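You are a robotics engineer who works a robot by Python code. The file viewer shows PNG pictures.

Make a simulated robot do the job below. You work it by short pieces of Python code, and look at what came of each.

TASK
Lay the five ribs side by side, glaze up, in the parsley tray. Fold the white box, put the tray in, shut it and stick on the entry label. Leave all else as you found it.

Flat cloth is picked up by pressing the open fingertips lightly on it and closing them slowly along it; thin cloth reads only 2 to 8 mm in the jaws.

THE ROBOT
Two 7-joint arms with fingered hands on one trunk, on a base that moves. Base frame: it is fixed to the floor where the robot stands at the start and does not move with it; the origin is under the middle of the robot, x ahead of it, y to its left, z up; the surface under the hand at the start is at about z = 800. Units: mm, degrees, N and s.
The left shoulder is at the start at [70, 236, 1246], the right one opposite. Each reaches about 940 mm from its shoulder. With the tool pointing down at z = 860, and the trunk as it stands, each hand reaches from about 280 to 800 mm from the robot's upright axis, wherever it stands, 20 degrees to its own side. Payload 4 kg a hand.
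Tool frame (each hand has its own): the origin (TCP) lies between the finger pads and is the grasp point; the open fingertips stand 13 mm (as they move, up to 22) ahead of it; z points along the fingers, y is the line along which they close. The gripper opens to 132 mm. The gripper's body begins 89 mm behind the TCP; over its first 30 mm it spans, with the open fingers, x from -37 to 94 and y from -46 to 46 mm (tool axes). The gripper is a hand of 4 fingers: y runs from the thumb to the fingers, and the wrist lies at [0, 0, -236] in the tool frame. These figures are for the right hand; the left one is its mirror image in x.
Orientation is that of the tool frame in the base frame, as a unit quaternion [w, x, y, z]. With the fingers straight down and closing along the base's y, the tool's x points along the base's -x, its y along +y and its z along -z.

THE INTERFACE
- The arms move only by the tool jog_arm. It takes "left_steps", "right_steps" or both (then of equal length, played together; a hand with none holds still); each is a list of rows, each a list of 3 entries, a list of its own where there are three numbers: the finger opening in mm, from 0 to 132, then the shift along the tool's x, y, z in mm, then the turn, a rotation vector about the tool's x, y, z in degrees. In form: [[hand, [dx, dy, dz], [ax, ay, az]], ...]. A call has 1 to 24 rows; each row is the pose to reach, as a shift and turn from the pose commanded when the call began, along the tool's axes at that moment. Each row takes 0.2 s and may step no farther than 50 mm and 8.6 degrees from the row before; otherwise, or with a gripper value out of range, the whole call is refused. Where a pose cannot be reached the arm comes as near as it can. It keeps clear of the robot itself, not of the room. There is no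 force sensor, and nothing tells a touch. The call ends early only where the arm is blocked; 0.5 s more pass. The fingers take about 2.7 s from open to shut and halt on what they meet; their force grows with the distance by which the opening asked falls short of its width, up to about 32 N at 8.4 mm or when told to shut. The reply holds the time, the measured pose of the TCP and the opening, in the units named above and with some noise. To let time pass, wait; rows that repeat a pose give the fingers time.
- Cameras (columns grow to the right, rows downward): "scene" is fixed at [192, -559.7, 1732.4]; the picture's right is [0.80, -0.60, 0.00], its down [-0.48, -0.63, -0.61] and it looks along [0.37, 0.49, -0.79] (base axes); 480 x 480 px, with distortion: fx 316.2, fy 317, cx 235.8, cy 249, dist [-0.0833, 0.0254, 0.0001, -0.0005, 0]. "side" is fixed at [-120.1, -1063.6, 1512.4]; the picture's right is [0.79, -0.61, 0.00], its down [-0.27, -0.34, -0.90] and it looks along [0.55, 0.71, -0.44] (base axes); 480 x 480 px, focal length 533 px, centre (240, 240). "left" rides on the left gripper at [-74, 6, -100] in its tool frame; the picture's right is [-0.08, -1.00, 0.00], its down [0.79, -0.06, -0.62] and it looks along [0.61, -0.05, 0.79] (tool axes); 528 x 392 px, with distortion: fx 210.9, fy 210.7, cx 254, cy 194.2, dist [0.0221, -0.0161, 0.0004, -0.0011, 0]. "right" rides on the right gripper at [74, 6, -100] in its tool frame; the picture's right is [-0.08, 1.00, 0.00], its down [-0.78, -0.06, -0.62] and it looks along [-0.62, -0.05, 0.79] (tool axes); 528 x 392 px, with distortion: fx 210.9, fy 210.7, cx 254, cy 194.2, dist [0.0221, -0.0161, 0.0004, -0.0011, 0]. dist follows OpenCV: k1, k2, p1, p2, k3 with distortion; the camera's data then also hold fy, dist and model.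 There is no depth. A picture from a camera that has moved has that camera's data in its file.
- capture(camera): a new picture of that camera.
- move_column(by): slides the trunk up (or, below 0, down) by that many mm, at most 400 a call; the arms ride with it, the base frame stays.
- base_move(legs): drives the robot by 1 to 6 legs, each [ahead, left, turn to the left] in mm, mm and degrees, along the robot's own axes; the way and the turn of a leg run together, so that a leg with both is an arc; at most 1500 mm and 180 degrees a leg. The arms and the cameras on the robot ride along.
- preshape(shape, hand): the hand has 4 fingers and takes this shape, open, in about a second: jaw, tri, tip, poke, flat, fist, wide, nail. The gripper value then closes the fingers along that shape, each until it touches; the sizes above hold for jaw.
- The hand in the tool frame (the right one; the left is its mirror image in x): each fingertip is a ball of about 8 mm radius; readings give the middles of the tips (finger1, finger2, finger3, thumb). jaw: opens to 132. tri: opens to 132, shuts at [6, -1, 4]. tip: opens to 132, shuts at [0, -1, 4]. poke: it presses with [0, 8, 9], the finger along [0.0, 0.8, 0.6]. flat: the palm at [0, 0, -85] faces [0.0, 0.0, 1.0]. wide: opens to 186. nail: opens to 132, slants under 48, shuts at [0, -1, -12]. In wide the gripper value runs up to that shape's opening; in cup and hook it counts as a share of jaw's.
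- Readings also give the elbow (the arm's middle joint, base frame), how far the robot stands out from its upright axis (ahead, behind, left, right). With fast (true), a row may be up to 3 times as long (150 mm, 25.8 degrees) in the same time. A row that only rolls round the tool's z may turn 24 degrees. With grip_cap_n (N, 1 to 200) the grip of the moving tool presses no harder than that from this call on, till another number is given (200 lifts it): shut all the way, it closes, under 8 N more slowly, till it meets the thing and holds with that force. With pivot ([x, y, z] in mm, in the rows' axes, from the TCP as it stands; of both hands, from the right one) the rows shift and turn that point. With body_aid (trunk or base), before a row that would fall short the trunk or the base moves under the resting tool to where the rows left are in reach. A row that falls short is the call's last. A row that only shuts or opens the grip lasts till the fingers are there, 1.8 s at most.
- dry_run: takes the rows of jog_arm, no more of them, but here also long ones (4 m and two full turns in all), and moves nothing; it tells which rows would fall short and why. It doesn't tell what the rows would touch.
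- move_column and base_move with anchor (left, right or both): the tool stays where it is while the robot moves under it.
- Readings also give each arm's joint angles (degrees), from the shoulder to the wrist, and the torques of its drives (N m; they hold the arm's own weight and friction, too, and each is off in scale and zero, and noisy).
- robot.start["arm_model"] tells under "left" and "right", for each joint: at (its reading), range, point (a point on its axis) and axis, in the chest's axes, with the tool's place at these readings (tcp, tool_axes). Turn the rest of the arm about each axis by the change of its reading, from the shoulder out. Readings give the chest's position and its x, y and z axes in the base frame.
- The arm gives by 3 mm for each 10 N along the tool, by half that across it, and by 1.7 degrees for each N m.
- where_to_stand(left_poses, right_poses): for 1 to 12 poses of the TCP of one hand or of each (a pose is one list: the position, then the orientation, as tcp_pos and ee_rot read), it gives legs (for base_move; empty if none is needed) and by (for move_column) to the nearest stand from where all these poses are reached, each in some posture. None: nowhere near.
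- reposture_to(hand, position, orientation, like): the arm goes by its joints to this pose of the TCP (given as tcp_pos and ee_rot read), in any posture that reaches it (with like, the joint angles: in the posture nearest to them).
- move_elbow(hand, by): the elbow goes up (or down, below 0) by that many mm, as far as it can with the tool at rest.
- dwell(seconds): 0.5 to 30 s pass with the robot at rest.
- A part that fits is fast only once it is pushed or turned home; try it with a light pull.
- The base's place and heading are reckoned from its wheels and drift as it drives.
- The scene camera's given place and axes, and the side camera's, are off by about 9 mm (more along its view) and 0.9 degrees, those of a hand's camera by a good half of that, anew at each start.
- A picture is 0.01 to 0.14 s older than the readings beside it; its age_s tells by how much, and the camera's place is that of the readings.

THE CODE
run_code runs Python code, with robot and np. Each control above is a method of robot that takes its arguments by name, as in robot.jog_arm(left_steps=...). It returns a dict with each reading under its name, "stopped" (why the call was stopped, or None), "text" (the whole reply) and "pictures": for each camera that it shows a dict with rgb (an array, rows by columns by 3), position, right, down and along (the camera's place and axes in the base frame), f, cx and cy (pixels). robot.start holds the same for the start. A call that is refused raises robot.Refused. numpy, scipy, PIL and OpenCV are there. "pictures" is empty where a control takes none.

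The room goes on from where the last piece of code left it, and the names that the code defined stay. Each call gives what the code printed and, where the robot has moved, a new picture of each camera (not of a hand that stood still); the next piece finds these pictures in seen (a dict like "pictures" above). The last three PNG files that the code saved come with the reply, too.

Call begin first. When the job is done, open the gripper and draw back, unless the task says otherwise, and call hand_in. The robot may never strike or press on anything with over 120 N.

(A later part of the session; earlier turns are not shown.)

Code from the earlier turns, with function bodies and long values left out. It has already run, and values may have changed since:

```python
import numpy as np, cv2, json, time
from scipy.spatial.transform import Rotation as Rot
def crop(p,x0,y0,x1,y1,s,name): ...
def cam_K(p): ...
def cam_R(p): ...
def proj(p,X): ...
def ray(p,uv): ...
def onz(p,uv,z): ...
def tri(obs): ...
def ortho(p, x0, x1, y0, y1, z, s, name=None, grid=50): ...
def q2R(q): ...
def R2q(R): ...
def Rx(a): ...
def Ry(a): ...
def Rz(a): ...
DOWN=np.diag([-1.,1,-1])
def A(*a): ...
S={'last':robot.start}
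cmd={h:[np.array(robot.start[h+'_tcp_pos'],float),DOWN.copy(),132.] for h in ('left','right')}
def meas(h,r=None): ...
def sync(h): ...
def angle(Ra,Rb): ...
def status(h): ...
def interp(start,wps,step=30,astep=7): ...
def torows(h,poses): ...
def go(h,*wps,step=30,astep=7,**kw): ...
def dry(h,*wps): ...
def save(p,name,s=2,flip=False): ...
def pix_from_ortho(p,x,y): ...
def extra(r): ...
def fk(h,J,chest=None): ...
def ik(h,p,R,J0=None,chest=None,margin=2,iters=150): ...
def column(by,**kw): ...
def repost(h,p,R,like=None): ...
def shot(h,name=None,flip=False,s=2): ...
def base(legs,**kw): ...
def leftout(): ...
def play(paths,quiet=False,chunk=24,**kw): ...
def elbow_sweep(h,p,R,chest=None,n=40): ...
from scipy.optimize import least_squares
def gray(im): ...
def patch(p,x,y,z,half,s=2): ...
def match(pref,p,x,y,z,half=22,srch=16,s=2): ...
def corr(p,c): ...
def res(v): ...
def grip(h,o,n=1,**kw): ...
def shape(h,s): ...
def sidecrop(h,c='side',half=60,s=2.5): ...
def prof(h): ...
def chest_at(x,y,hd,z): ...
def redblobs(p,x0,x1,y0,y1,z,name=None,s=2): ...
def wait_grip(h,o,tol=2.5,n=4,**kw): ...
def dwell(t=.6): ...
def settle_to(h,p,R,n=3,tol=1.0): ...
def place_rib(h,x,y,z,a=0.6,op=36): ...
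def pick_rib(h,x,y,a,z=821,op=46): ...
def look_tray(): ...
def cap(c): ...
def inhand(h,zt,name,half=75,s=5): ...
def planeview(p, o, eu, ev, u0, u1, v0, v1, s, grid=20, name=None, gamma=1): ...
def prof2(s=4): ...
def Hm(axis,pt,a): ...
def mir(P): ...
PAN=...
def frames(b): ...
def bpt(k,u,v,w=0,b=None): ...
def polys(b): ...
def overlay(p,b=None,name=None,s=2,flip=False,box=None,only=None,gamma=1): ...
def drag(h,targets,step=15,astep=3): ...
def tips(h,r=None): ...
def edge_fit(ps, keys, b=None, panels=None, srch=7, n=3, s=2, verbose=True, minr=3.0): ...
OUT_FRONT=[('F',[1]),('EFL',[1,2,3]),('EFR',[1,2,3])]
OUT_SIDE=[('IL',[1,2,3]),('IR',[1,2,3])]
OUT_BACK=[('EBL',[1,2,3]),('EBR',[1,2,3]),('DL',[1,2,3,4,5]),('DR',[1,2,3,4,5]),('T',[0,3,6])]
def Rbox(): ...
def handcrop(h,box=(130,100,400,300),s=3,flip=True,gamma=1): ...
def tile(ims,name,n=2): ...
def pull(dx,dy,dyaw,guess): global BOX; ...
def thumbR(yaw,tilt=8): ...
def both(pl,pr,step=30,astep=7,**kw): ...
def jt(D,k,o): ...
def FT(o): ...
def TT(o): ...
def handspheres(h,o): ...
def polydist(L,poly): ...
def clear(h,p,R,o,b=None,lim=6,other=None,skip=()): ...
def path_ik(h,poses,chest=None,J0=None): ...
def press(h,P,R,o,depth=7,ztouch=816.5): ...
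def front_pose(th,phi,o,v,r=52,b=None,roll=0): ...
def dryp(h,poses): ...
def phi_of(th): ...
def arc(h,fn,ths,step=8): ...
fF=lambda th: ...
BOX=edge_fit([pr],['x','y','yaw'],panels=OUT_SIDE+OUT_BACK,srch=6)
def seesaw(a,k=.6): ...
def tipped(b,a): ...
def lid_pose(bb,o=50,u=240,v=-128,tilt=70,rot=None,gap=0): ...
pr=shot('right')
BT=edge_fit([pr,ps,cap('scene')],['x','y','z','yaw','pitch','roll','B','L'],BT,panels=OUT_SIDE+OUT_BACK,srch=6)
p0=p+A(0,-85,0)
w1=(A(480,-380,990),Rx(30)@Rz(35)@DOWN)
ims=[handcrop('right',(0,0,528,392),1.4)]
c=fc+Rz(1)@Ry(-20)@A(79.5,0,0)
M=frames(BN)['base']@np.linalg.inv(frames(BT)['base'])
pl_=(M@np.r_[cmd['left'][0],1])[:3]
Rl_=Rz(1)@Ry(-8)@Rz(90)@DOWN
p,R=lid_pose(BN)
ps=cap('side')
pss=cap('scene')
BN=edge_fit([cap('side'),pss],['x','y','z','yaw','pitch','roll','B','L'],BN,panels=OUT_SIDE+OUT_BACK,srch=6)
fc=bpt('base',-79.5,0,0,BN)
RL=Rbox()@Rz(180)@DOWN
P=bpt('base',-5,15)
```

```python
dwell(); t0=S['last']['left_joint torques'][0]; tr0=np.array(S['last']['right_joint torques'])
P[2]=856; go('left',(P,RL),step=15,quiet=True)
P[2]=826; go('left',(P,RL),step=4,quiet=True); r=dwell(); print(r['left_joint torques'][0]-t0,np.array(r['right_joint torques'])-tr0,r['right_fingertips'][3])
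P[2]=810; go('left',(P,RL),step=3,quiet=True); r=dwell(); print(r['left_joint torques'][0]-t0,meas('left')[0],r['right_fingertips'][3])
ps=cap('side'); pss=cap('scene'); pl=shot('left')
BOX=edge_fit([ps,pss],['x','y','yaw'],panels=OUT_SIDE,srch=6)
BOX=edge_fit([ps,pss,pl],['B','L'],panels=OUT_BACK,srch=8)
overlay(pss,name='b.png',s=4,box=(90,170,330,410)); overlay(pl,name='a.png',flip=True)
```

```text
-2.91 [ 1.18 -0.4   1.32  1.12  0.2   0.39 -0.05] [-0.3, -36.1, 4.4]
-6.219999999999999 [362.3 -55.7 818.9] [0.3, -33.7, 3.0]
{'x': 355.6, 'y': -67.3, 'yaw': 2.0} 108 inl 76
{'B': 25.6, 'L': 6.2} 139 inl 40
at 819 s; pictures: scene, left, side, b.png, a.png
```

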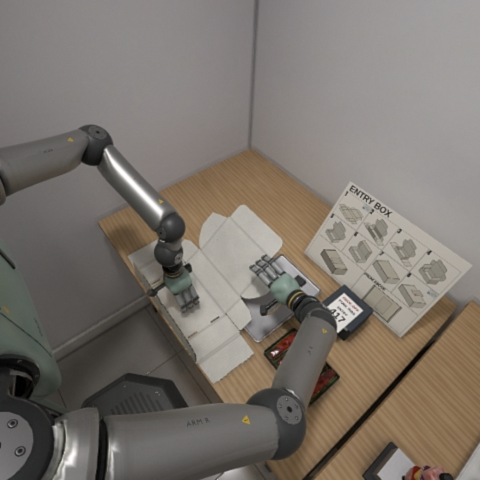

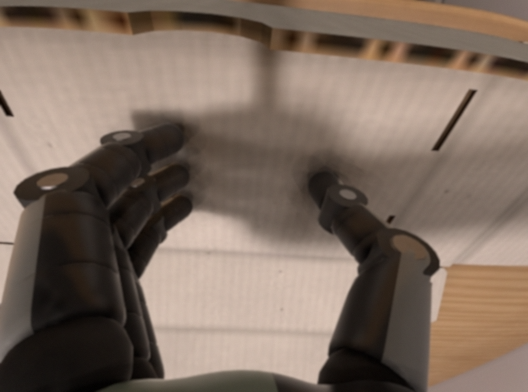

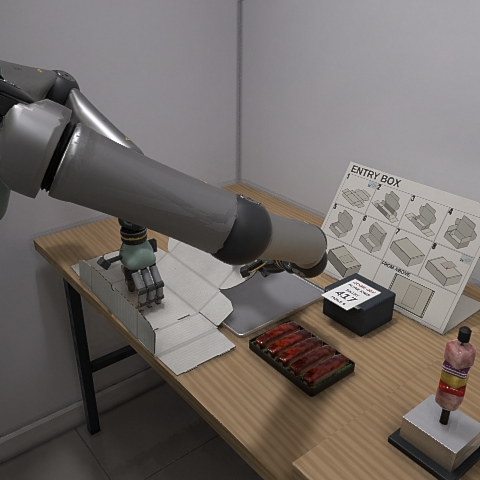

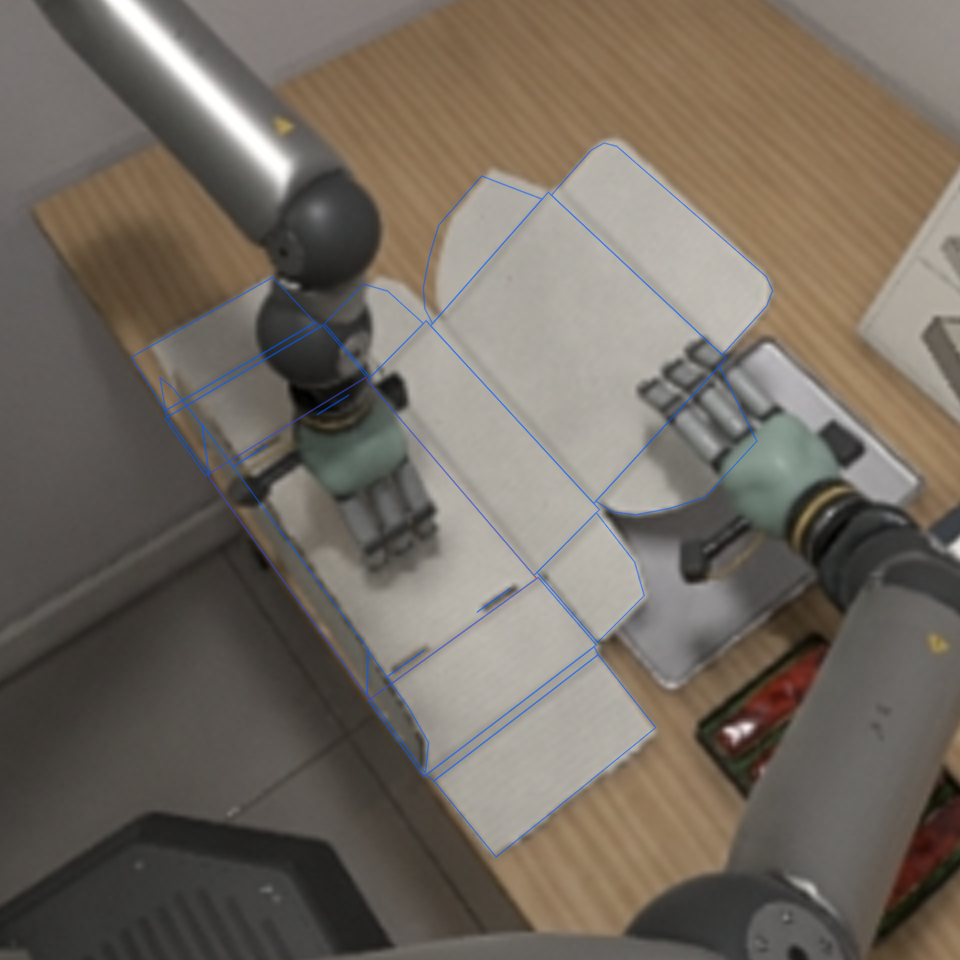

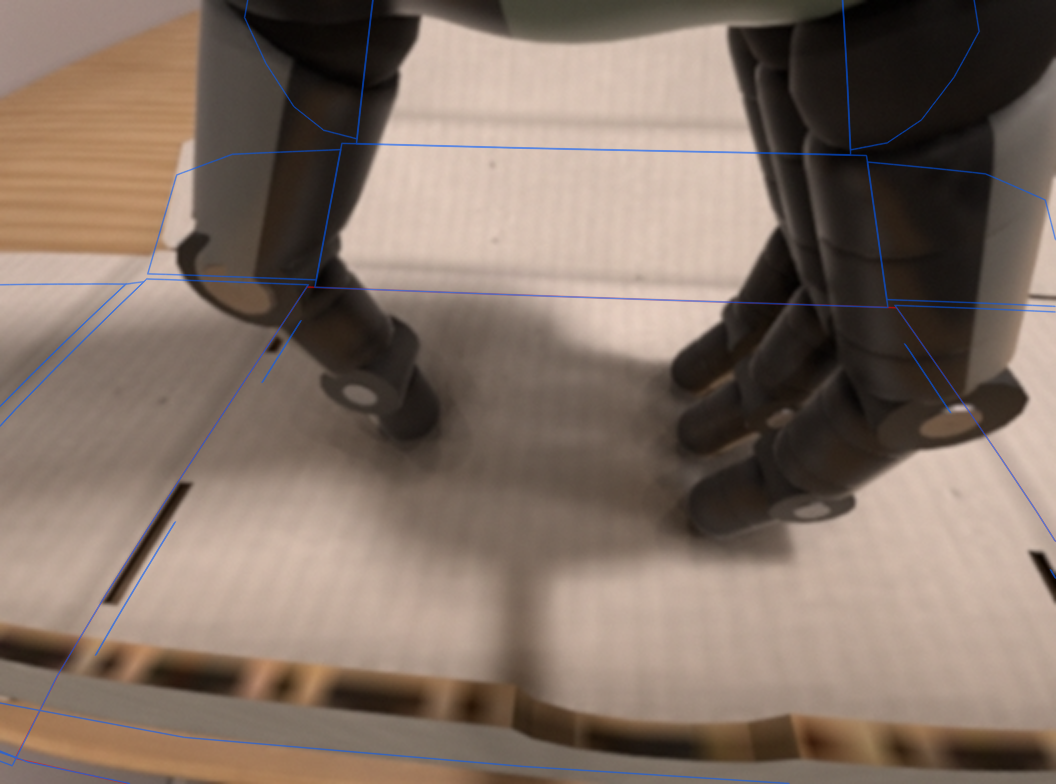

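```python
def unflip(x,y,s=2): return A(527-((x+.5)/s-.5),391-((y+.5)/s-.5))
def uncrop(x,y,s,box): return A((x+.5)/s-.5+box[0],(y+.5)/s-.5+box[1])
def pt_fit(obs,keys,b=None):
    b=dict(b or BOX); v0=np.array([b[k] for k in keys],float)
    def rs(v):
        bb=dict(b); bb.update(zip(keys,v)); return np.r_[np.concatenate([proj(p,bpt(k,u,w,0,bb))-uv for p,k,u,w,uv in obs]),(v-v0)*.003]
    so=least_squares(rs,v0); b.update(zip(keys,map(float,so.x))); print({k:round(b[k],1) for k in keys},'res',np.abs(so.fun).max().round(1)); return b
bx=(90,170,330,410)
ob=[(pl,'base',-25.5,117.5,unflip(185,485)),(pl,'base',-58,117.5,unflip(110,602)),(pl,'base',25.5,117.5,unflip(272,350)),(pl,'base',-25.5,-117.5,unflip(1037,553)),
(pss,'base',58,-117.5,uncrop(516,590,4,bx)),(pss,'base',25.5,-117.5,uncrop(483,611,4,bx)),(pss,'base',-25.5,-117.5,uncrop(428,650,4,bx)),(pss,'base',-58,-117.5,uncrop(393,671,4,bx))]
b=pt_fit(ob,['x','y','yaw','z','pitch','roll'])
b=edge_fit([ps,pss,pl],['B','L','DR'],b,panels=OUT_BACK,srch=6)
b=edge_fit([ps,pss],['SR'],b,panels=[('IR',[1,2,3])],srch=6)
overlay(pss,b,name='b.png',s=4,box=bx); overlay(ps,b,name='a.png',s=4,box=(50,190,300,400))
```

```text
{'x': 363.0, 'y': -67.7, 'yaw': 0.5, 'z': 804.1, 'pitch': -1.3, 'roll': 1.2} res 1.8
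{'B': 27.4, 'L': 7.2, 'DR': 11.4} 145 inl 62
{'SR': 1.2} 56 inl 40
at 819 s; pictures: b.png, a.png
```

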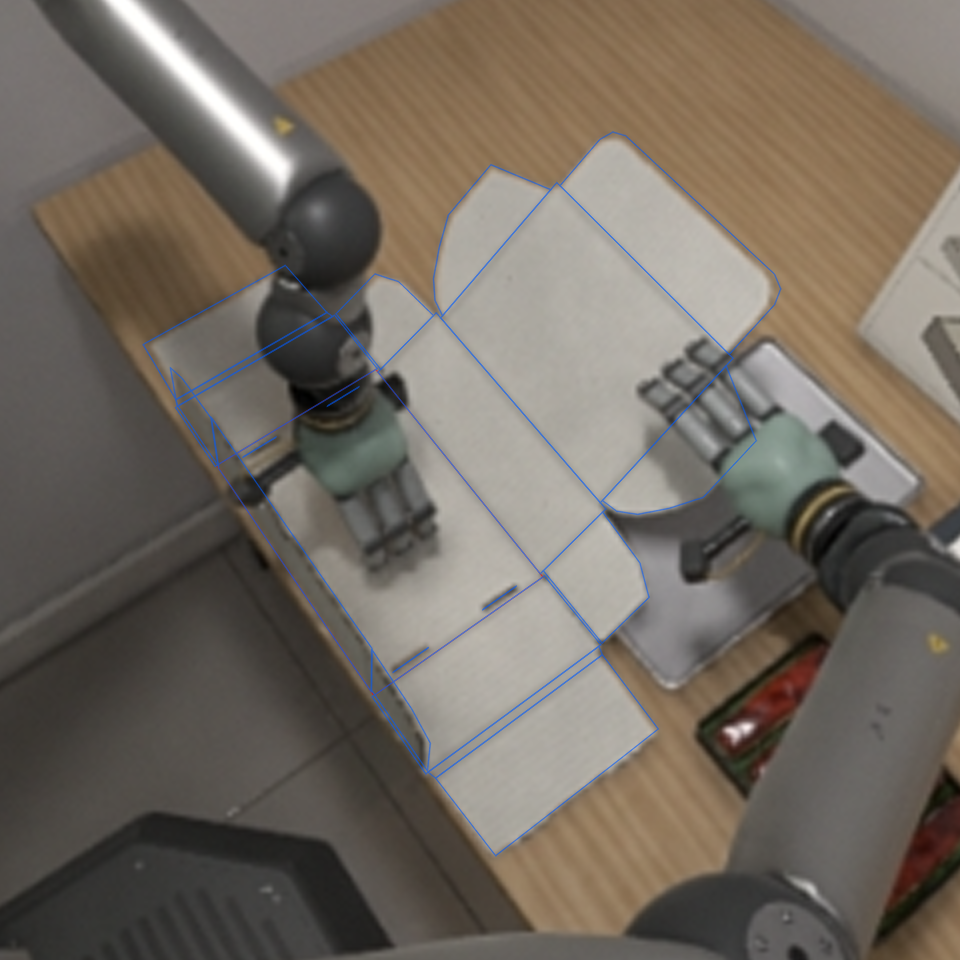

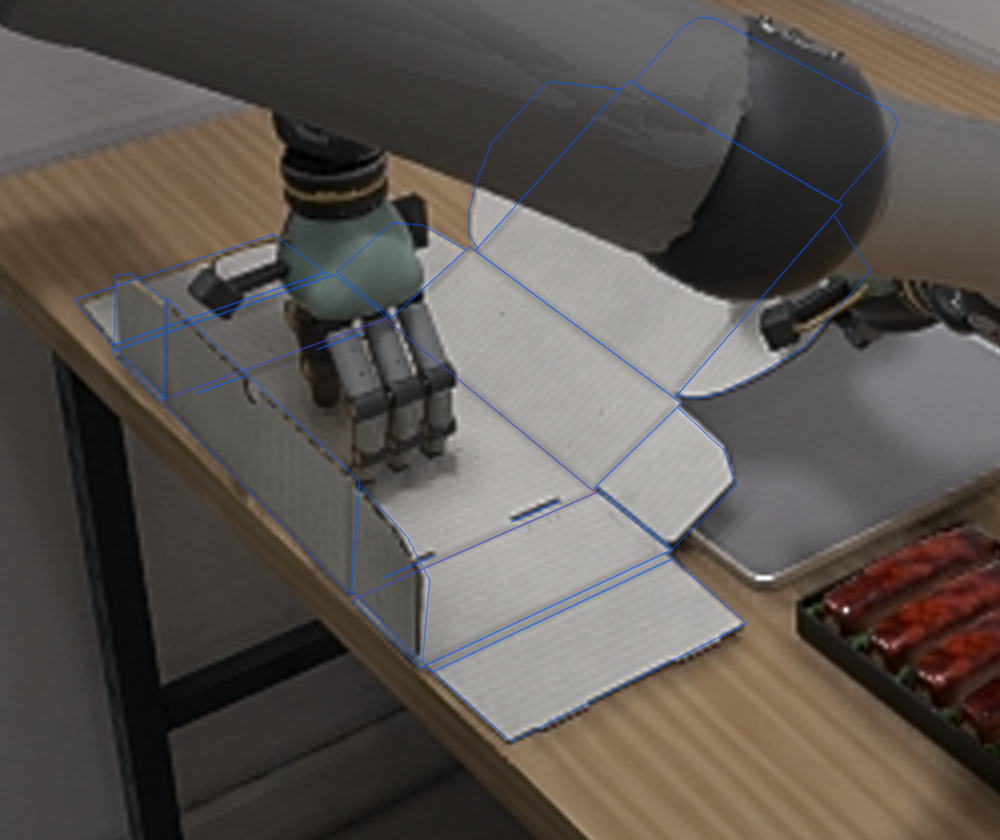

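```python
BOX=dict(b,z=802.,pitch=0.,roll=0.,x=364.,F=93.)
HB=bpt('base',79.5,0); AXB=-Rbox()[:,1]
pR0,RR0=cmd['right'][0].copy(),cmd['right'][1].copy()
def swing(p,R,pt,ax,a,k=1.):
    return pt+Rot.from_rotvec(ax*np.radians(a)).as_matrix()@(p-pt),Rot.from_rotvec(ax*np.radians(a*k)).as_matrix()@R
for d in (0,20,40,50):
    bb=dict(BOX,B=BOX['B']+d,L=10); p,R=swing(pR0,RR0,HB,AXB,d)
    print(d,p.round(0),clear('right',p,R,50,bb,other=cmd['left']),clear('left',*cmd['left'],bb,lim=25,skip=['base']))
dryp('right',[swing(pR0,RR0,HB,AXB,d) for d in (15,30,40,50)])
go('right',*[swing(pR0,RR0,HB,AXB,d) for d in range(2,31,2)],step=8); r=dwell(); print(r['right_fingertips'][3],meas('left')[0])
shot('right','a.png',True); overlay(cap('scene'),dict(BOX,B=57),name='b.png',s=4,box=bx)
```

```text
0 [ 586. -186.  928.] {'DR': ('thtip', -2.9)} {'F': ('cam', 19.6), 'table': ('f1tip', -2.7)}
20 [ 535. -187.  969.] {'DR': ('thtip', -2.9)} {'F': ('cam', 19.6), 'table': ('f1tip', -2.7)}
40 [ 472. -187.  989.] {'DR': ('thtip', -2.9)} {'F': ('cam', 19.6), 'table': ('f1tip', -2.7)}
50 [ 439. -188.  991.] {'DR': ('thtip', -2.9)} {'F': ('cam', 19.6), 'table': ('f1tip', -2.7)}
every row is in reach
right t 822.5 pos [ 502.7 -188.8  983.7] err [-1.5 -1.7  1.8] rot err [ 0.  -0.3 -0.3] open 49.7 J [49.3, 45.5, -82.4, 89.9, -9.4, 25.9, 2.1] elbow [216.1, -639.2, 1195.5]
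[0.3, -33.7, 3.0] [362.6 -56.7 816.8]
at 823 s; pictures: scene, right, side, a.png, b.png
```

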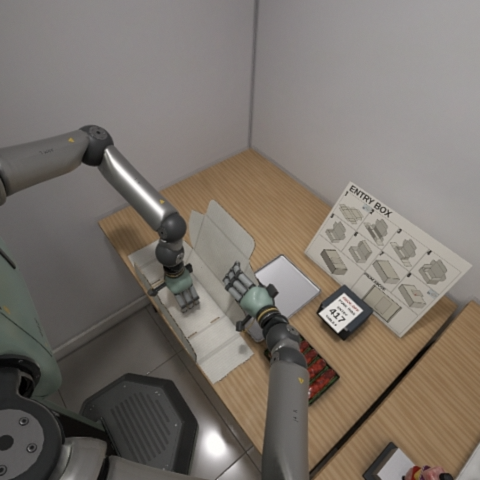

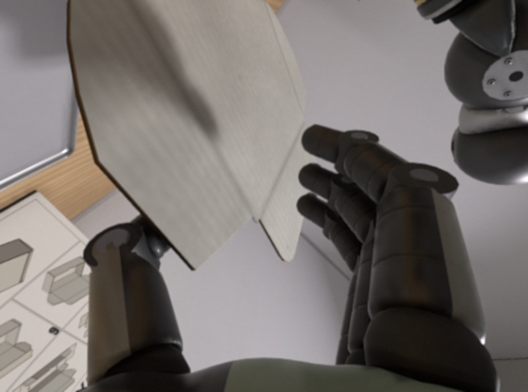

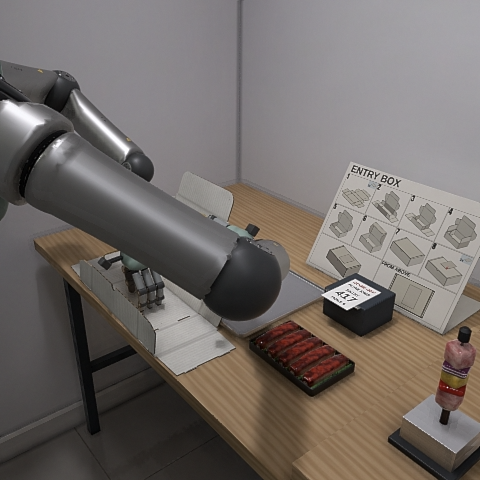

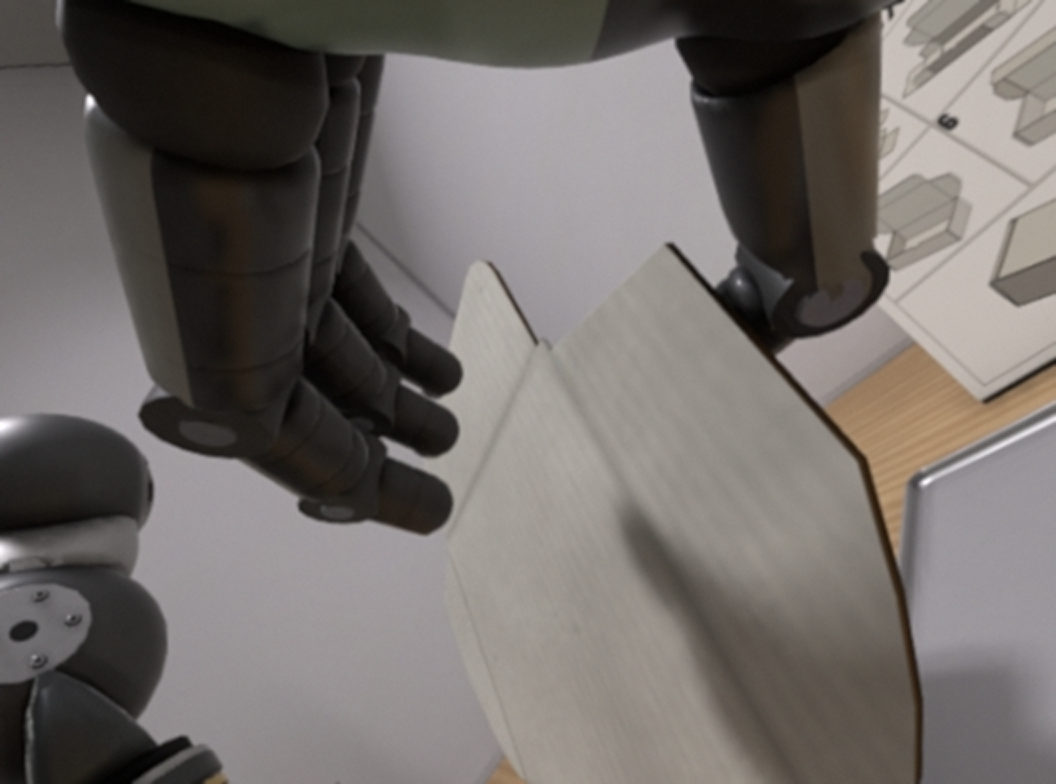

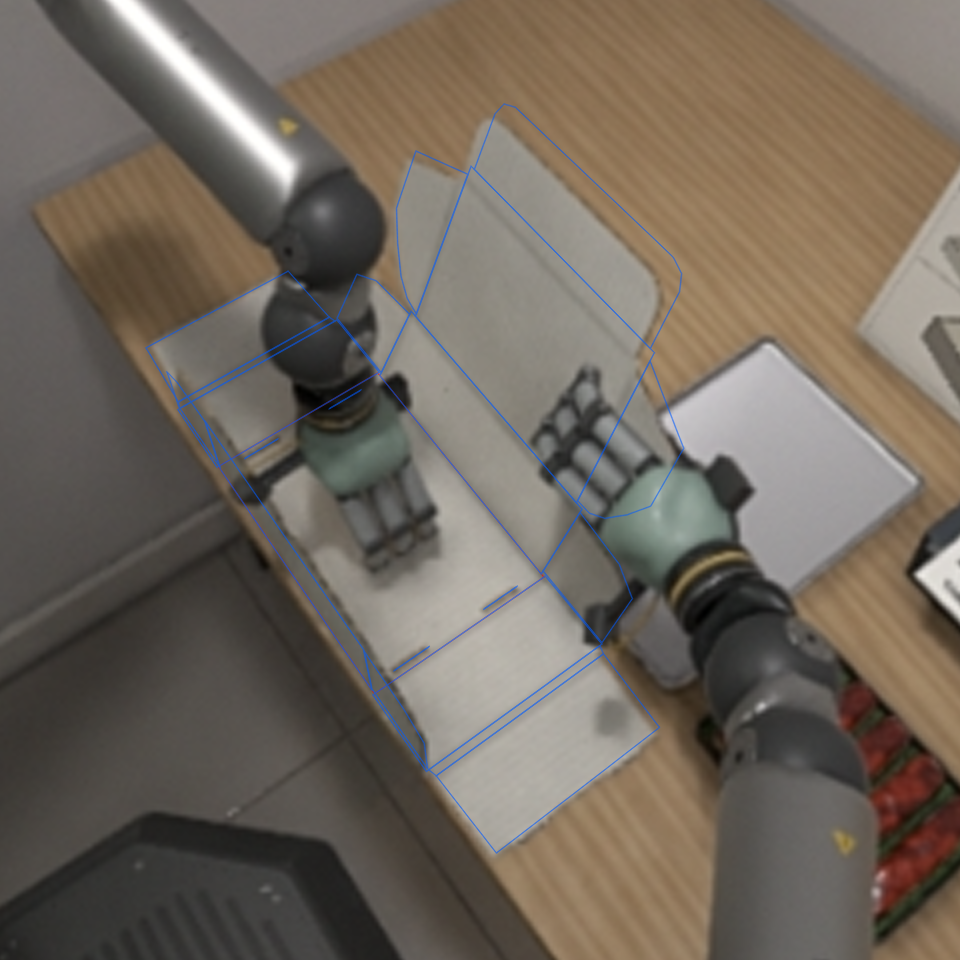

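```python
go('right',*[swing(pR0,RR0,HB,AXB,d) for d in range(32,53,2)],step=8); r=dwell()
pss=cap('scene'); ps=cap('side')
b=edge_fit([pss,ps],['B','L'],dict(BOX,B=77,L=14),panels=[('EBL',[1,2,3]),('EBR',[1,2,3]),('DL',[1,2,3,4,5]),('T',[0,3,6])],srch=5)
overlay(pss,b,name='b.png',s=4,box=bx)
TB=pR0+RR0@TT(50)
def swingT(d,lag):
    t,_=swing(TB,RR0,HB,AXB,d); R=swing(TB,RR0,HB,AXB,d-lag)[1]; return t-R@TT(50),R
holdL=(bpt('base',0,248)+A(0,0,15),Rbox()@Rz(90)@DOWN,110)
for d,lag in ((60,0),(80,0),(90,5),(100,10),(110,15),(110,0),(110,35)):
    bb=dict(BOX,B=BOX['B']+d-2,L=14); p,R=swingT(d,lag); J,e,pts=ik('right',p,R)
    print(d,lag,p.round(0),J.round(0),round(e,2),pts[3].round(0),clear('right',p,R,50,bb,lim=15),clear('left',*holdL,bb,lim=25,skip=['IL','PL','SL']))
```

```text
right t 826.6 pos [ 430.2 -189.2  991.7] err [-2.3 -1.5  0.6] rot err [-0.2 -0.2 -0.1] open 49.8 J [42.9, 52.8, -87.5, 103.9, 5.8, 20.4, -20.6] elbow [167.9, -667.1, 1189.1]
{'B': 71.8, 'L': 21.8} 94 inl 38
60 0 [ 406. -188.  988.] [ 40.  53. -89. 105.  11.  21. -30.] 0.0 [ 158. -672. 1184.] {'L': ('thtip', 6.7), 'DR': ('thtip', -1.8)} {'EFL': ('f3dist', 22.3), 'table': ('f1tip', 3.8)}
80 0 [ 345. -189.  963.] [ 32.  52. -94. 104.  23.  28. -54.] 0.0 [ 133. -669. 1161.] {'L': ('thtip', 6.7), 'DR': ('thtip', -1.8)} {'DL': ('lump', 12.3), 'EFL': ('f3dist', 22.3), 'table': ('f1tip', 3.8)}
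90 5 [ 318. -189.  946.] [ 29.  51. -96. 102.  27.  31. -61.] 0.0 [ 123. -665. 1150.] {'L': ('thtip', 6.7), 'DR': ('thtip', -1.8), 'EFR': ('cam', 2.6)} {'DL': ('lump', 2.4), 'EFL': ('f3dist', 22.3), 'table': ('f1tip', 3.8)}
100 10 [ 294. -189.  925.] [ 26.  49. -98.  98.  30.  35. -66.] 0.0 [ 114. -656. 1136.] {'L': ('thtip', 6.7), 'DR': ('thtip', -1.8), 'EFR': ('cam', 3.8)} {'DL': ('lump', 18.4), 'EFL': ('f3dist', 22.3), 'table': ('f1tip', 3.8)}
110 15 [ 274. -189.  900.] [ 23.  46. -99.  93.  34.  40. -71.] 0.0 [ 107. -642. 1119.] {'L': ('thtip', 6.7), 'DR': ('thtip', -1.8), 'EFR': ('cam', 11.1), 'SR': ('cam', 12.4), 'PR': ('cam', 11.7), 'IR': ('cam', 9.3), 'table': ('cam', 6.0)} {'EFL': ('f3dist', 22.3), 'table': ('f1tip', 3.8)}
110 0 [ 278. -189.  892.] [ 23.  42. -99.  84.  39.  48. -80.] 0.0 [ 111. -621. 1102.] {'F': ('f1tip', 10.9), 'L': ('thtip', 6.7), 'DR': ('thtip', -1.8), 'EFR': ('cam', 0.9), 'SR': ('cam', 0.5), 'PR': ('cam', -6.3), 'IR': ('cam', -16.1), 'table': ('cam', -12.1)} {'EFL': ('f3dist', 22.3), 'table': ('f1tip', 3.8)}
110 35 [ 271. -189.  911.] [ 24.  51. -98. 103.  27.  30. -57.] 0.0 [ 104. -666. 1141.] {'L': ('thtip', 6.7), 'T': ('f3tip', -0.5), 'DR': ('thtip', -1.8)} {'EFL': ('f3dist', 22.3), 'table': ('f1tip', 3.8)}
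at 827 s; pictures: scene, right, side, b.png
```

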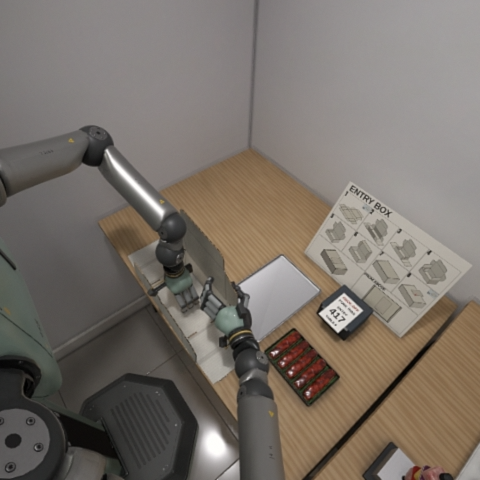

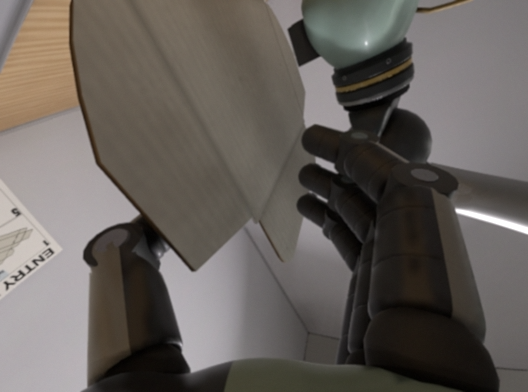

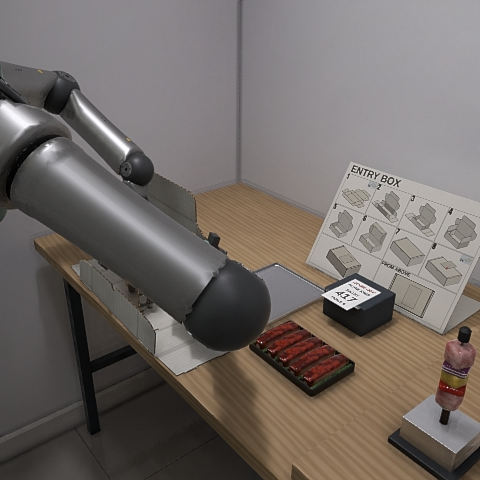

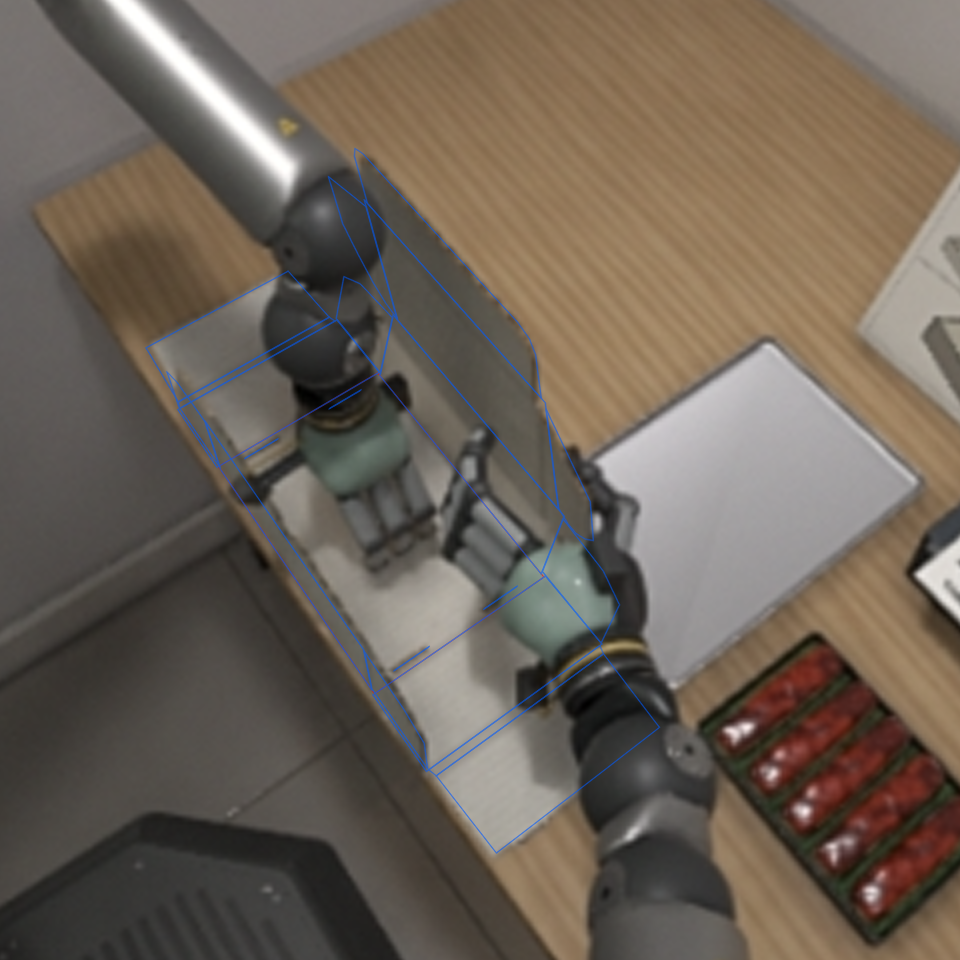

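```python
go('right',*[swing(pR0,RR0,HB,AXB,d) for d in range(50,7,-3)],step=10); r=dwell(1)
pss=cap('scene'); ps=cap('side'); pl=shot('left')
BACKP=[('EBL',[1,2,3]),('EBR',[1,2,3]),('DL',[1,2,3,4,5]),('DR',[1,2,3,4,5]),('T',[0,3,6])]
BOX=edge_fit([pss,ps],['B','L'],dict(BOX,B=43,L=2,DR=0),panels=BACKP,srch=6)
overlay(pss,name='b.png',s=4,box=bx); overlay(shot('right'),name='a.png',flip=True)
```

```text
right t 830.7 pos [ 564.3 -187.6  949.3] err [-2.9 -1.1  2.8] rot err [-0.  -0.3 -0.1] open 49.6 J [56.3, 32.6, -83.1, 65.0, -23.1, 39.4, 17.2] elbow [269.2, -571.6, 1193.5]
{'B': 50.4, 'L': -8.7} 129 inl 55
at 832 s; pictures: scene, right, side, b.png, a.png
```

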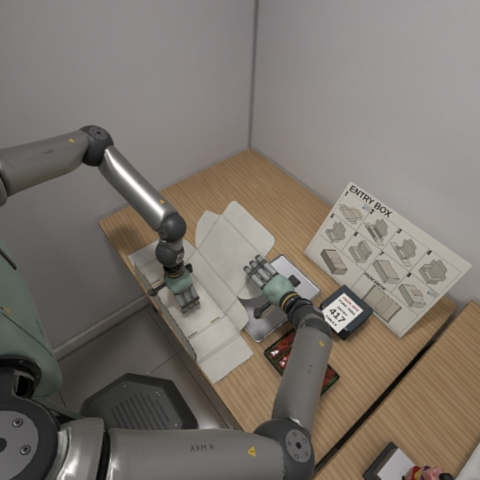

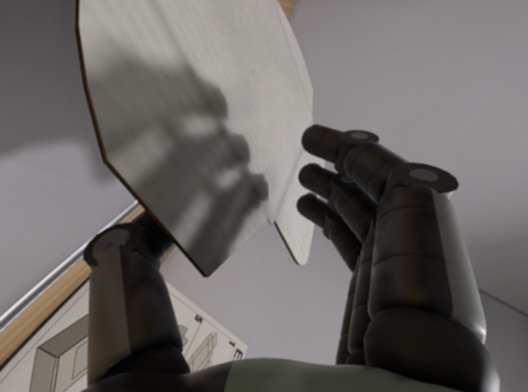

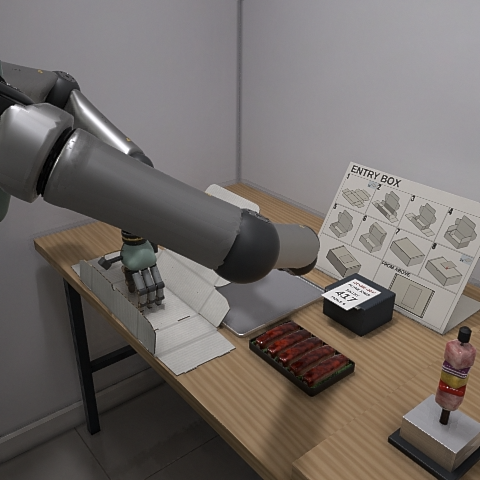

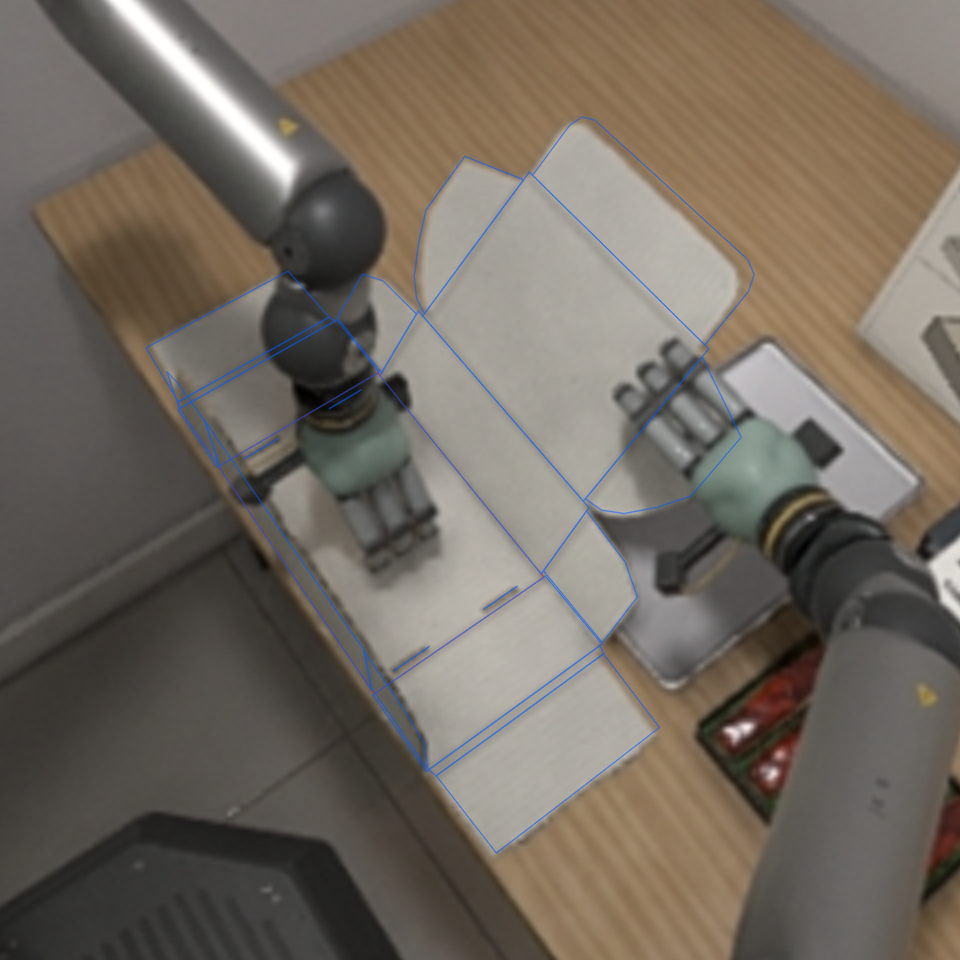

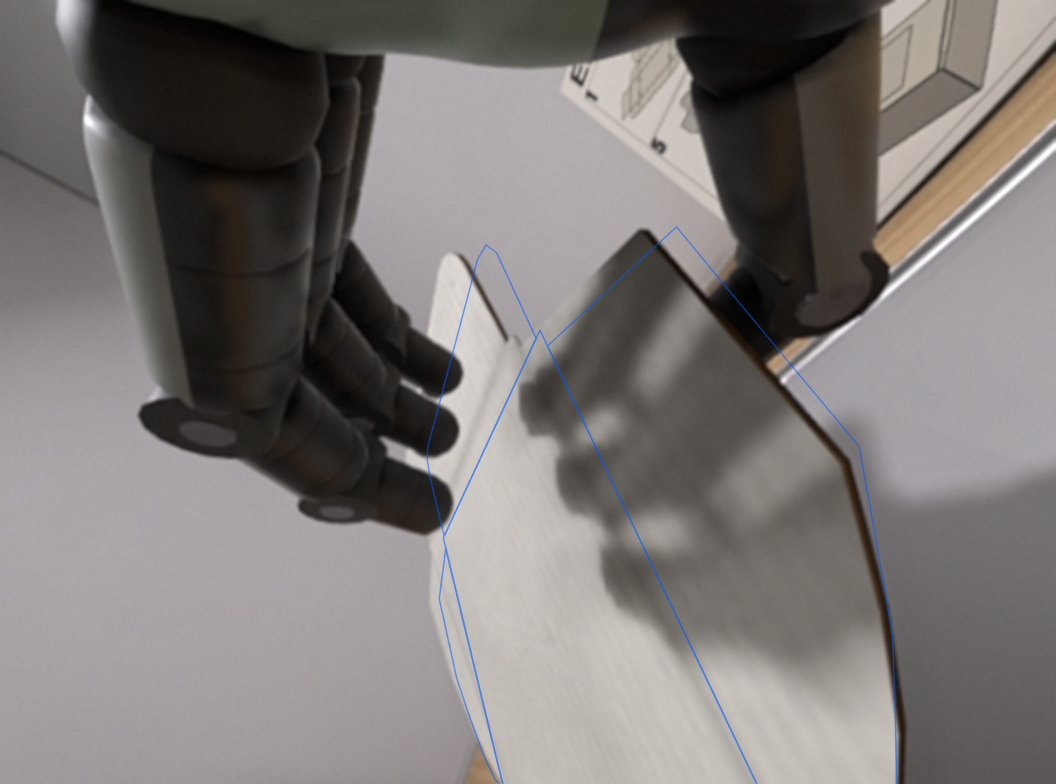

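```python
import inspect
print(status() if 'status' in globals() else '')
print(BOX)
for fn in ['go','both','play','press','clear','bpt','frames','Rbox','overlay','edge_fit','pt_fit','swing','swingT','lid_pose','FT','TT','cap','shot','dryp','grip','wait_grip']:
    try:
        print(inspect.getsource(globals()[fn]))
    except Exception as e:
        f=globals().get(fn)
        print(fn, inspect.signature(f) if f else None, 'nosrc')
```

```text
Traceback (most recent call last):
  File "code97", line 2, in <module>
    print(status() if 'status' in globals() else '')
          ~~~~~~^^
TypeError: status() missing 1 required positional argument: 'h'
at 832 s; pictures: none, as the robot has not moved
```

```python
status('left'); status('right')
print(BOX)
print(PAN)
```

```text
left t 831.7 pos [362.7 -56.7 816.6] err [ 1.2 -2.2  6.6] rot err [-0.7 -0.   0.1] open 69.8 J [74.6, 27.3, -113.7, 100.2, -60.9, -18.6, 71.5] elbow [312.2, 193.9, 1266.2]
right t 831.7 pos [ 564.6 -187.1  949. ] err [-2.6 -0.6  2.5] rot err [-0.1 -0.5 -0.1] open 49.6 J [56.3, 32.5, -83.1, 64.9, -23.1, 39.4, 17.1] elbow [269.2, -571.6, 1193.5]
{'F': 93.0, 'B': 50.4330273213411, 'L': -8.731206384895408, 'T': 0.0, 'DL': 0.0, 'DR': 0, 'EFL': 0.0, 'EFR': 0.0, 'EBL': 0.0, 'EBR': 0.0, 'SL': 0.0, 'SR': 1.2457081361206876, 'PL': 0.0, 'PR': 0.0, 'IL': 0.0, 'IR': 0.0, 'x': 364.0, 'y': -67.65986184545193, 'z': 802.0, 'yaw': 0.5269728151779104, 'pitch': 0.0, 'roll': 0.0}
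crop (p, x0, y0, x1, y1, s, name)
cam_K (p)
cam_R (p)
proj (p, X)
ray (p, uv)
onz (p, uv, z)
tri (obs)
ortho (p, x0, x1, y0, y1, z, s, name=None, grid=50)
q2R (q)
R2q (R)
Rx (a)
Ry (a)
Rz (a)
A (*a)
meas (h, r=None)
sync (h)
angle (Ra, Rb)
status (h)
interp (start, wps, step=30, astep=7)
torows (h, poses)
play (paths, quiet=False, chunk=24, **kw)
dry (h, *wps)
cap (c)
save (p, name, s=2, flip=False)
pix_from_ortho (p, x, y)
extra (r)
fk (h, J, chest=None)
ik (h, p, R, J0=None, chest=None, margin=2, iters=150)
column (by, **kw)
repost (h, p, R, like=None)
shot (h, name=None, flip=False, s=2)
base (legs, **kw)
leftout ()
elbow_sweep (h, p, R, chest=None, n=40)
least_squares (fun, x0, jac='2-point', bounds=(-inf, inf), method='trf', ftol=1e-08, xtol=1e-08, gtol=1e-08, x_scale=None, loss='linear', f_scale=1.0, diff_step=None, tr_solver=None, tr_options=None, jac_sparsity=None, max_nfev=None, verbose=0, args=(), kwargs=None, callback=None, workers=None)
gray (im)
patch (p, x, y, z, half, s=2)
match (pref, p, x, y, z, half=22, srch=16, s=2)
corr (p, c)
res (v)
grip (h, o, n=1, **kw)
shape (h, s)
sidecrop (h, c='side', half=60, s=2.5)
prof (h)
chest_at (x, y, hd, z)
redblobs (p, x0, x1, y0, y1, z, name=None, s=2)
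wait_grip (h, o, tol=2.5, n=4, **kw)
settle_to (h, p, R, n=3, tol=1.0)
pick_rib (h, x, y, a, z=821, op=46)
inhand (h, zt, name, half=75, s=5)
dwell (t=0.6)
place_rib (h, x, y, z, a=0.6, op=36)
look_tray ()
planeview (p, o, eu, ev, u0, u1, v0, v1, s, grid=20, name=None, gamma=1)
prof2 (s=4)
Hm (axis, pt, a)
mir (P)
frames (b)
bpt (k, u, v, w=0, b=None)
polys (b)
overlay (p, b=None, name=None, s=2, flip=False, box=None, only=None, gamma=1)
drag (h, targets, step=15, astep=3)
tips (h, r=None)
edge_fit (ps, keys, b=None, panels=None, srch=7, n=3, s=2, verbose=True, minr=3.0)
Rbox ()
handcrop (h, box=(130, 100, 400, 300), s=3, flip=True, gamma=1)
tile (ims, name, n=2)
pull (dx, dy, dyaw, guess)
thumbR (yaw, tilt=8)
both (pl, pr, step=30, astep=7, **kw)
jt (D, k, o)
FT (o)
TT (o)
handspheres (h, o)
polydist (L, poly)
clear (h, p, R, o, b=None, lim=6, other=None, skip=())
front_pose (th, phi, o, v, r=52, b=None, roll=0)
path_ik (h, poses, chest=None, J0=None)
press (h, P, R, o, depth=7, ztouch=816.5)
dryp (h, poses)
phi_of (th)
arc (h, fn, ths, step=8)
fF (th)
seesaw (a, k=0.6)
tipped (b, a)
lid_pose (bb, o=50, u=240, v=-128, tilt=70, rot=None, gap=0)
unflip (x, y, s=2)
uncrop (x, y, s, box)
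pt_fit (obs, keys, b=None)
swing (p, R, pt, ax, a, k=1.0)
swingT (d, lag)
{'base': (None, None, None, [(-79.5, -124), (79.5, -124), (79.5, 124), (-79.5, 124)]), 'F': ('base', (0, 1, 0), (-79.5, 0, 0), [(-79.5, -120.5), (-152, -120.5), (-152, 120.5), (-79.5, 120.5)]), 'B': ('base', (0, -1, 0), (79.5, 0, 0), [(79.5, -120.5), (153.5, -120.5), (153.5, 120.5), (79.5, 120.5)]), 'L': ('B', (0, -1, 0), (153.5, 0, 0), [(153.5, -113.5), (310, -113.5), (310, 113.5), (153.5, 113.5)]), 'T': ('L', (0, -1, 0), (310, 0, 0), [(310, -109), (362, -109), (374, -104), (379, -92), (379, 92), (374, 104), (362, 109), (310, 109)]), 'DL': ('L', (1, 0, 0), (0, 113.5, 0), [(156, 113.5), (160, 130), (172, 146), (195, 163), (221, 178), (280, 178), (302, 113.5)]), 'DR': ('L', (-1, 0, 0), (0, -113.5, 0), [(156, -113.5), (160, -130), (172, -146), (195, -163), (221, -178), (280, -178), (302, -113.5)]), 'EFL': ('F', (1, 0, 0), (0, 120.5, 0), [(-83, 120.5), (-83, 196.5), (-134, 196.5), (-146, 172), (-150, 120.5)]), 'EFR': ('F', (-1, 0, 0), (0, -120.5, 0), [(-83, -120.5), (-83, -196.5), (-134, -196.5), (-146, -172), (-150, -120.5)]), 'EBL': ('B', (1, 0, 0), (0, 120.5, 0), [(83, 120.5), (83, 196.5), (134, 196.5), (146, 172), (150, 120.5)]), 'EBR': ('B', (-1, 0, 0), (0, -120.5, 0), [(83, -120.5), (83, -196.5), (134, -196.5), (146, -172), (150, -120.5)]), 'SL': ('base', (1, 0, 0), (0, 124, 0), [(-81, 124), (81, 124), (81, 197), (-81, 197)]), 'SR': ('base', (-1, 0, 0), (0, -124, 0), [(-81, -124), (81, -124), (81, -197), (-81, -197)]), 'PL': ('SL', (1, 0, 0), (0, 197, 0), [(-79, 197), (79, 197), (77, 204), (-77, 204)]), 'PR': ('SR', (-1, 0, 0), (0, -197, 0), [(-79, -197), (79, -197), (77, -204), (-77, -204)]), 'IL': ('PL', (1, 0, 0), (0, 204, 0), [(-77, 204), (77, 204), (74, 275), (-74, 275)]), 'IR': ('PR', (-1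, 0, 0), (0, -204, 0), [(-77, -204), (77, -204), (74, -275), (-74, -275)])}
at 832 s; pictures: none, as the robot has not moved
```

```python
ps=cap('scene'); pd=cap('side')
overlay(ps,name='a.png',s=4,box=bx)
save(pd,'b.png')
print(bx)
```

```text
(90, 170, 330, 410)
at 832 s; pictures: a.png, b.png
```

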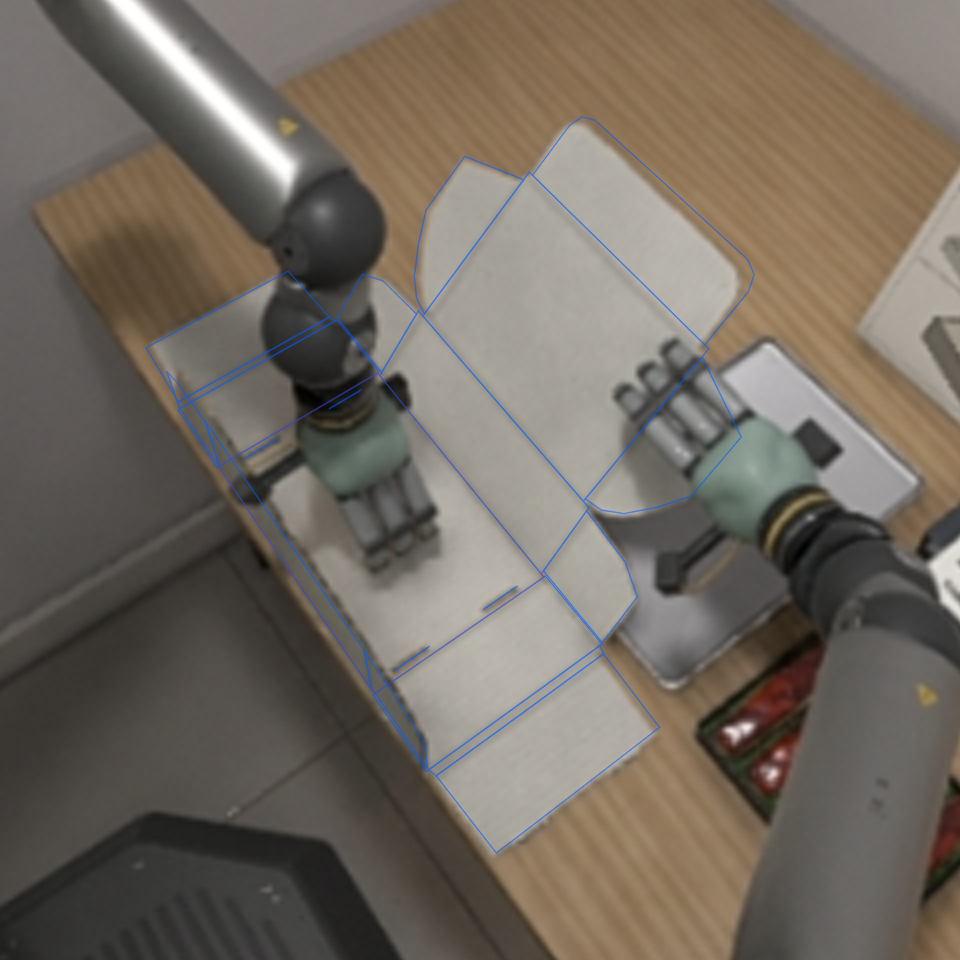

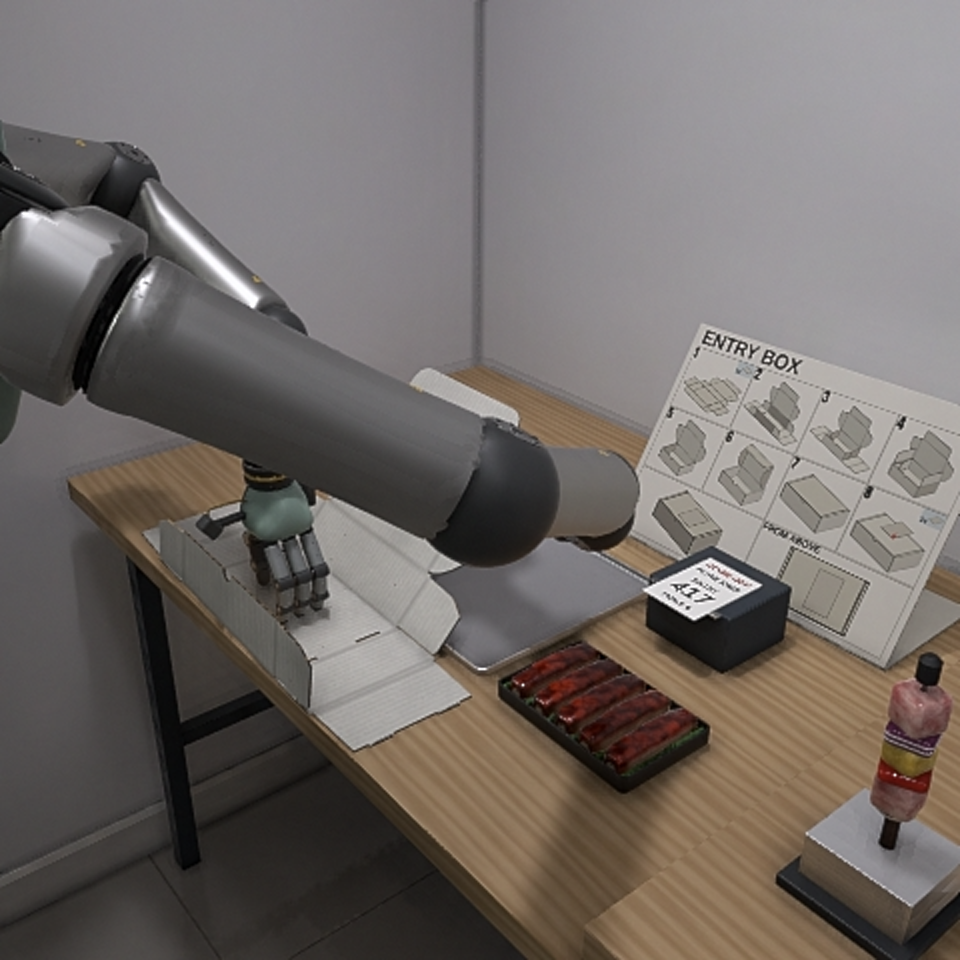

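```python
print(OUT_FRONT,OUT_SIDE,OUT_BACK,BACKP)
print([ (o,FT(o).round(1),TT(o).round(1)) for o in (0,20,50,70,110,132)])
BOX['B']=46;BOX['L']=0;BOX['SR']=0
b=edge_fit([ps],['B','L','T'],panels=BACKP,srch=4)
overlay(ps,b,name='a.png',s=4,box=bx)
print(S['last']['text'])
```

```text
[('F', [1]), ('EFL', [1, 2, 3]), ('EFR', [1, 2, 3])] [('IL', [1, 2, 3]), ('IR', [1, 2, 3])] [('EBL', [1, 2, 3]), ('EBR', [1, 2, 3]), ('DL', [1, 2, 3, 4, 5]), ('DR', [1, 2, 3, 4, 5]), ('T', [0, 3, 6])] [('EBL', [1, 2, 3]), ('EBR', [1, 2, 3]), ('DL', [1, 2, 3, 4, 5]), ('DR', [1, 2, 3, 4, 5]), ('T', [0, 3, 6])]
[(0, array([ 0. , 11. ,  5.9]), array([  0. , -11.2,   4.5])), (20, array([ 0. , 18.2,  5.3]), array([  0. , -19.7,   4. ])), (50, array([ 0. , 32.8,  4.8]), array([  0. , -34.8,   3.6])), (70, array([ 0. , 43. ,  4.7]), array([  0. , -44.7,   3.6])), (110, array([ 0. , 63. ,  5.2]), array([  0. , -64.9,   3.3])), (132, array([ 0., 74.,  5.]), array([  0. , -75.5,   4. ]))]
{'B': 47.9, 'L': -5.9, 'T': 23.0} 86 inl 54
time: 831.7
left_tcp_pos: [362.7, -56.7, 816.6]
left_ee_rot: [0.006, 1.0, 0.007, 0.0]
left_opening: 69.8
left_shape: jaw
left_fingertips: [[-23.2, 43.0, 4.9], [-0.4, 43.2, 4.9], [22.7, 43.0, 5.1], [0.1, -45.1, 2.9]]
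left_joint angles: [74.6, 27.3, -113.7, 100.2, -60.9, -18.6, 71.5]
left_joint torques: [13.59, 0.79, 2.73, 0.11, -0.17, -0.3, -0.07]
left_elbow: [312.2, 193.9, 1266.2]
right_tcp_pos: [564.6, -187.1, 949.0]
right_ee_rot: [0.167, -0.127, 0.801, 0.561]
right_opening: 49.6
right_shape: jaw
right_fingertips: [[22.6, 33.2, 6.4], [0.1, 33.0, 4.8], [-22.5, 32.8, 5.9], [-0.2, -34.4, 4.5]]
right_joint angles: [56.3, 32.5, -83.1, 64.9, -23.1, 39.4, 17.1]
right_joint torques: [19.09, 2.08, 8.26, 4.01, 1.29, 0.72, 0.06]
right_elbow: [269.2, -571.6, 1193.5]
trunk travel left (down, up): [-843.0, 97.0]
robot x, y, heading: [-61.6, -178.7, 0.2]
stands out: [661.0, 288.0, 445.0, 470.0]
chest position: [-57.6, -178.7, 1362.6]
chest axes: [[1.0, 0.0017, -0.0026], [-0.0017, 1.0, 0.0005], [0.0026, -0.0005, 1.0]]
at 832 s; pictures: a.png
```

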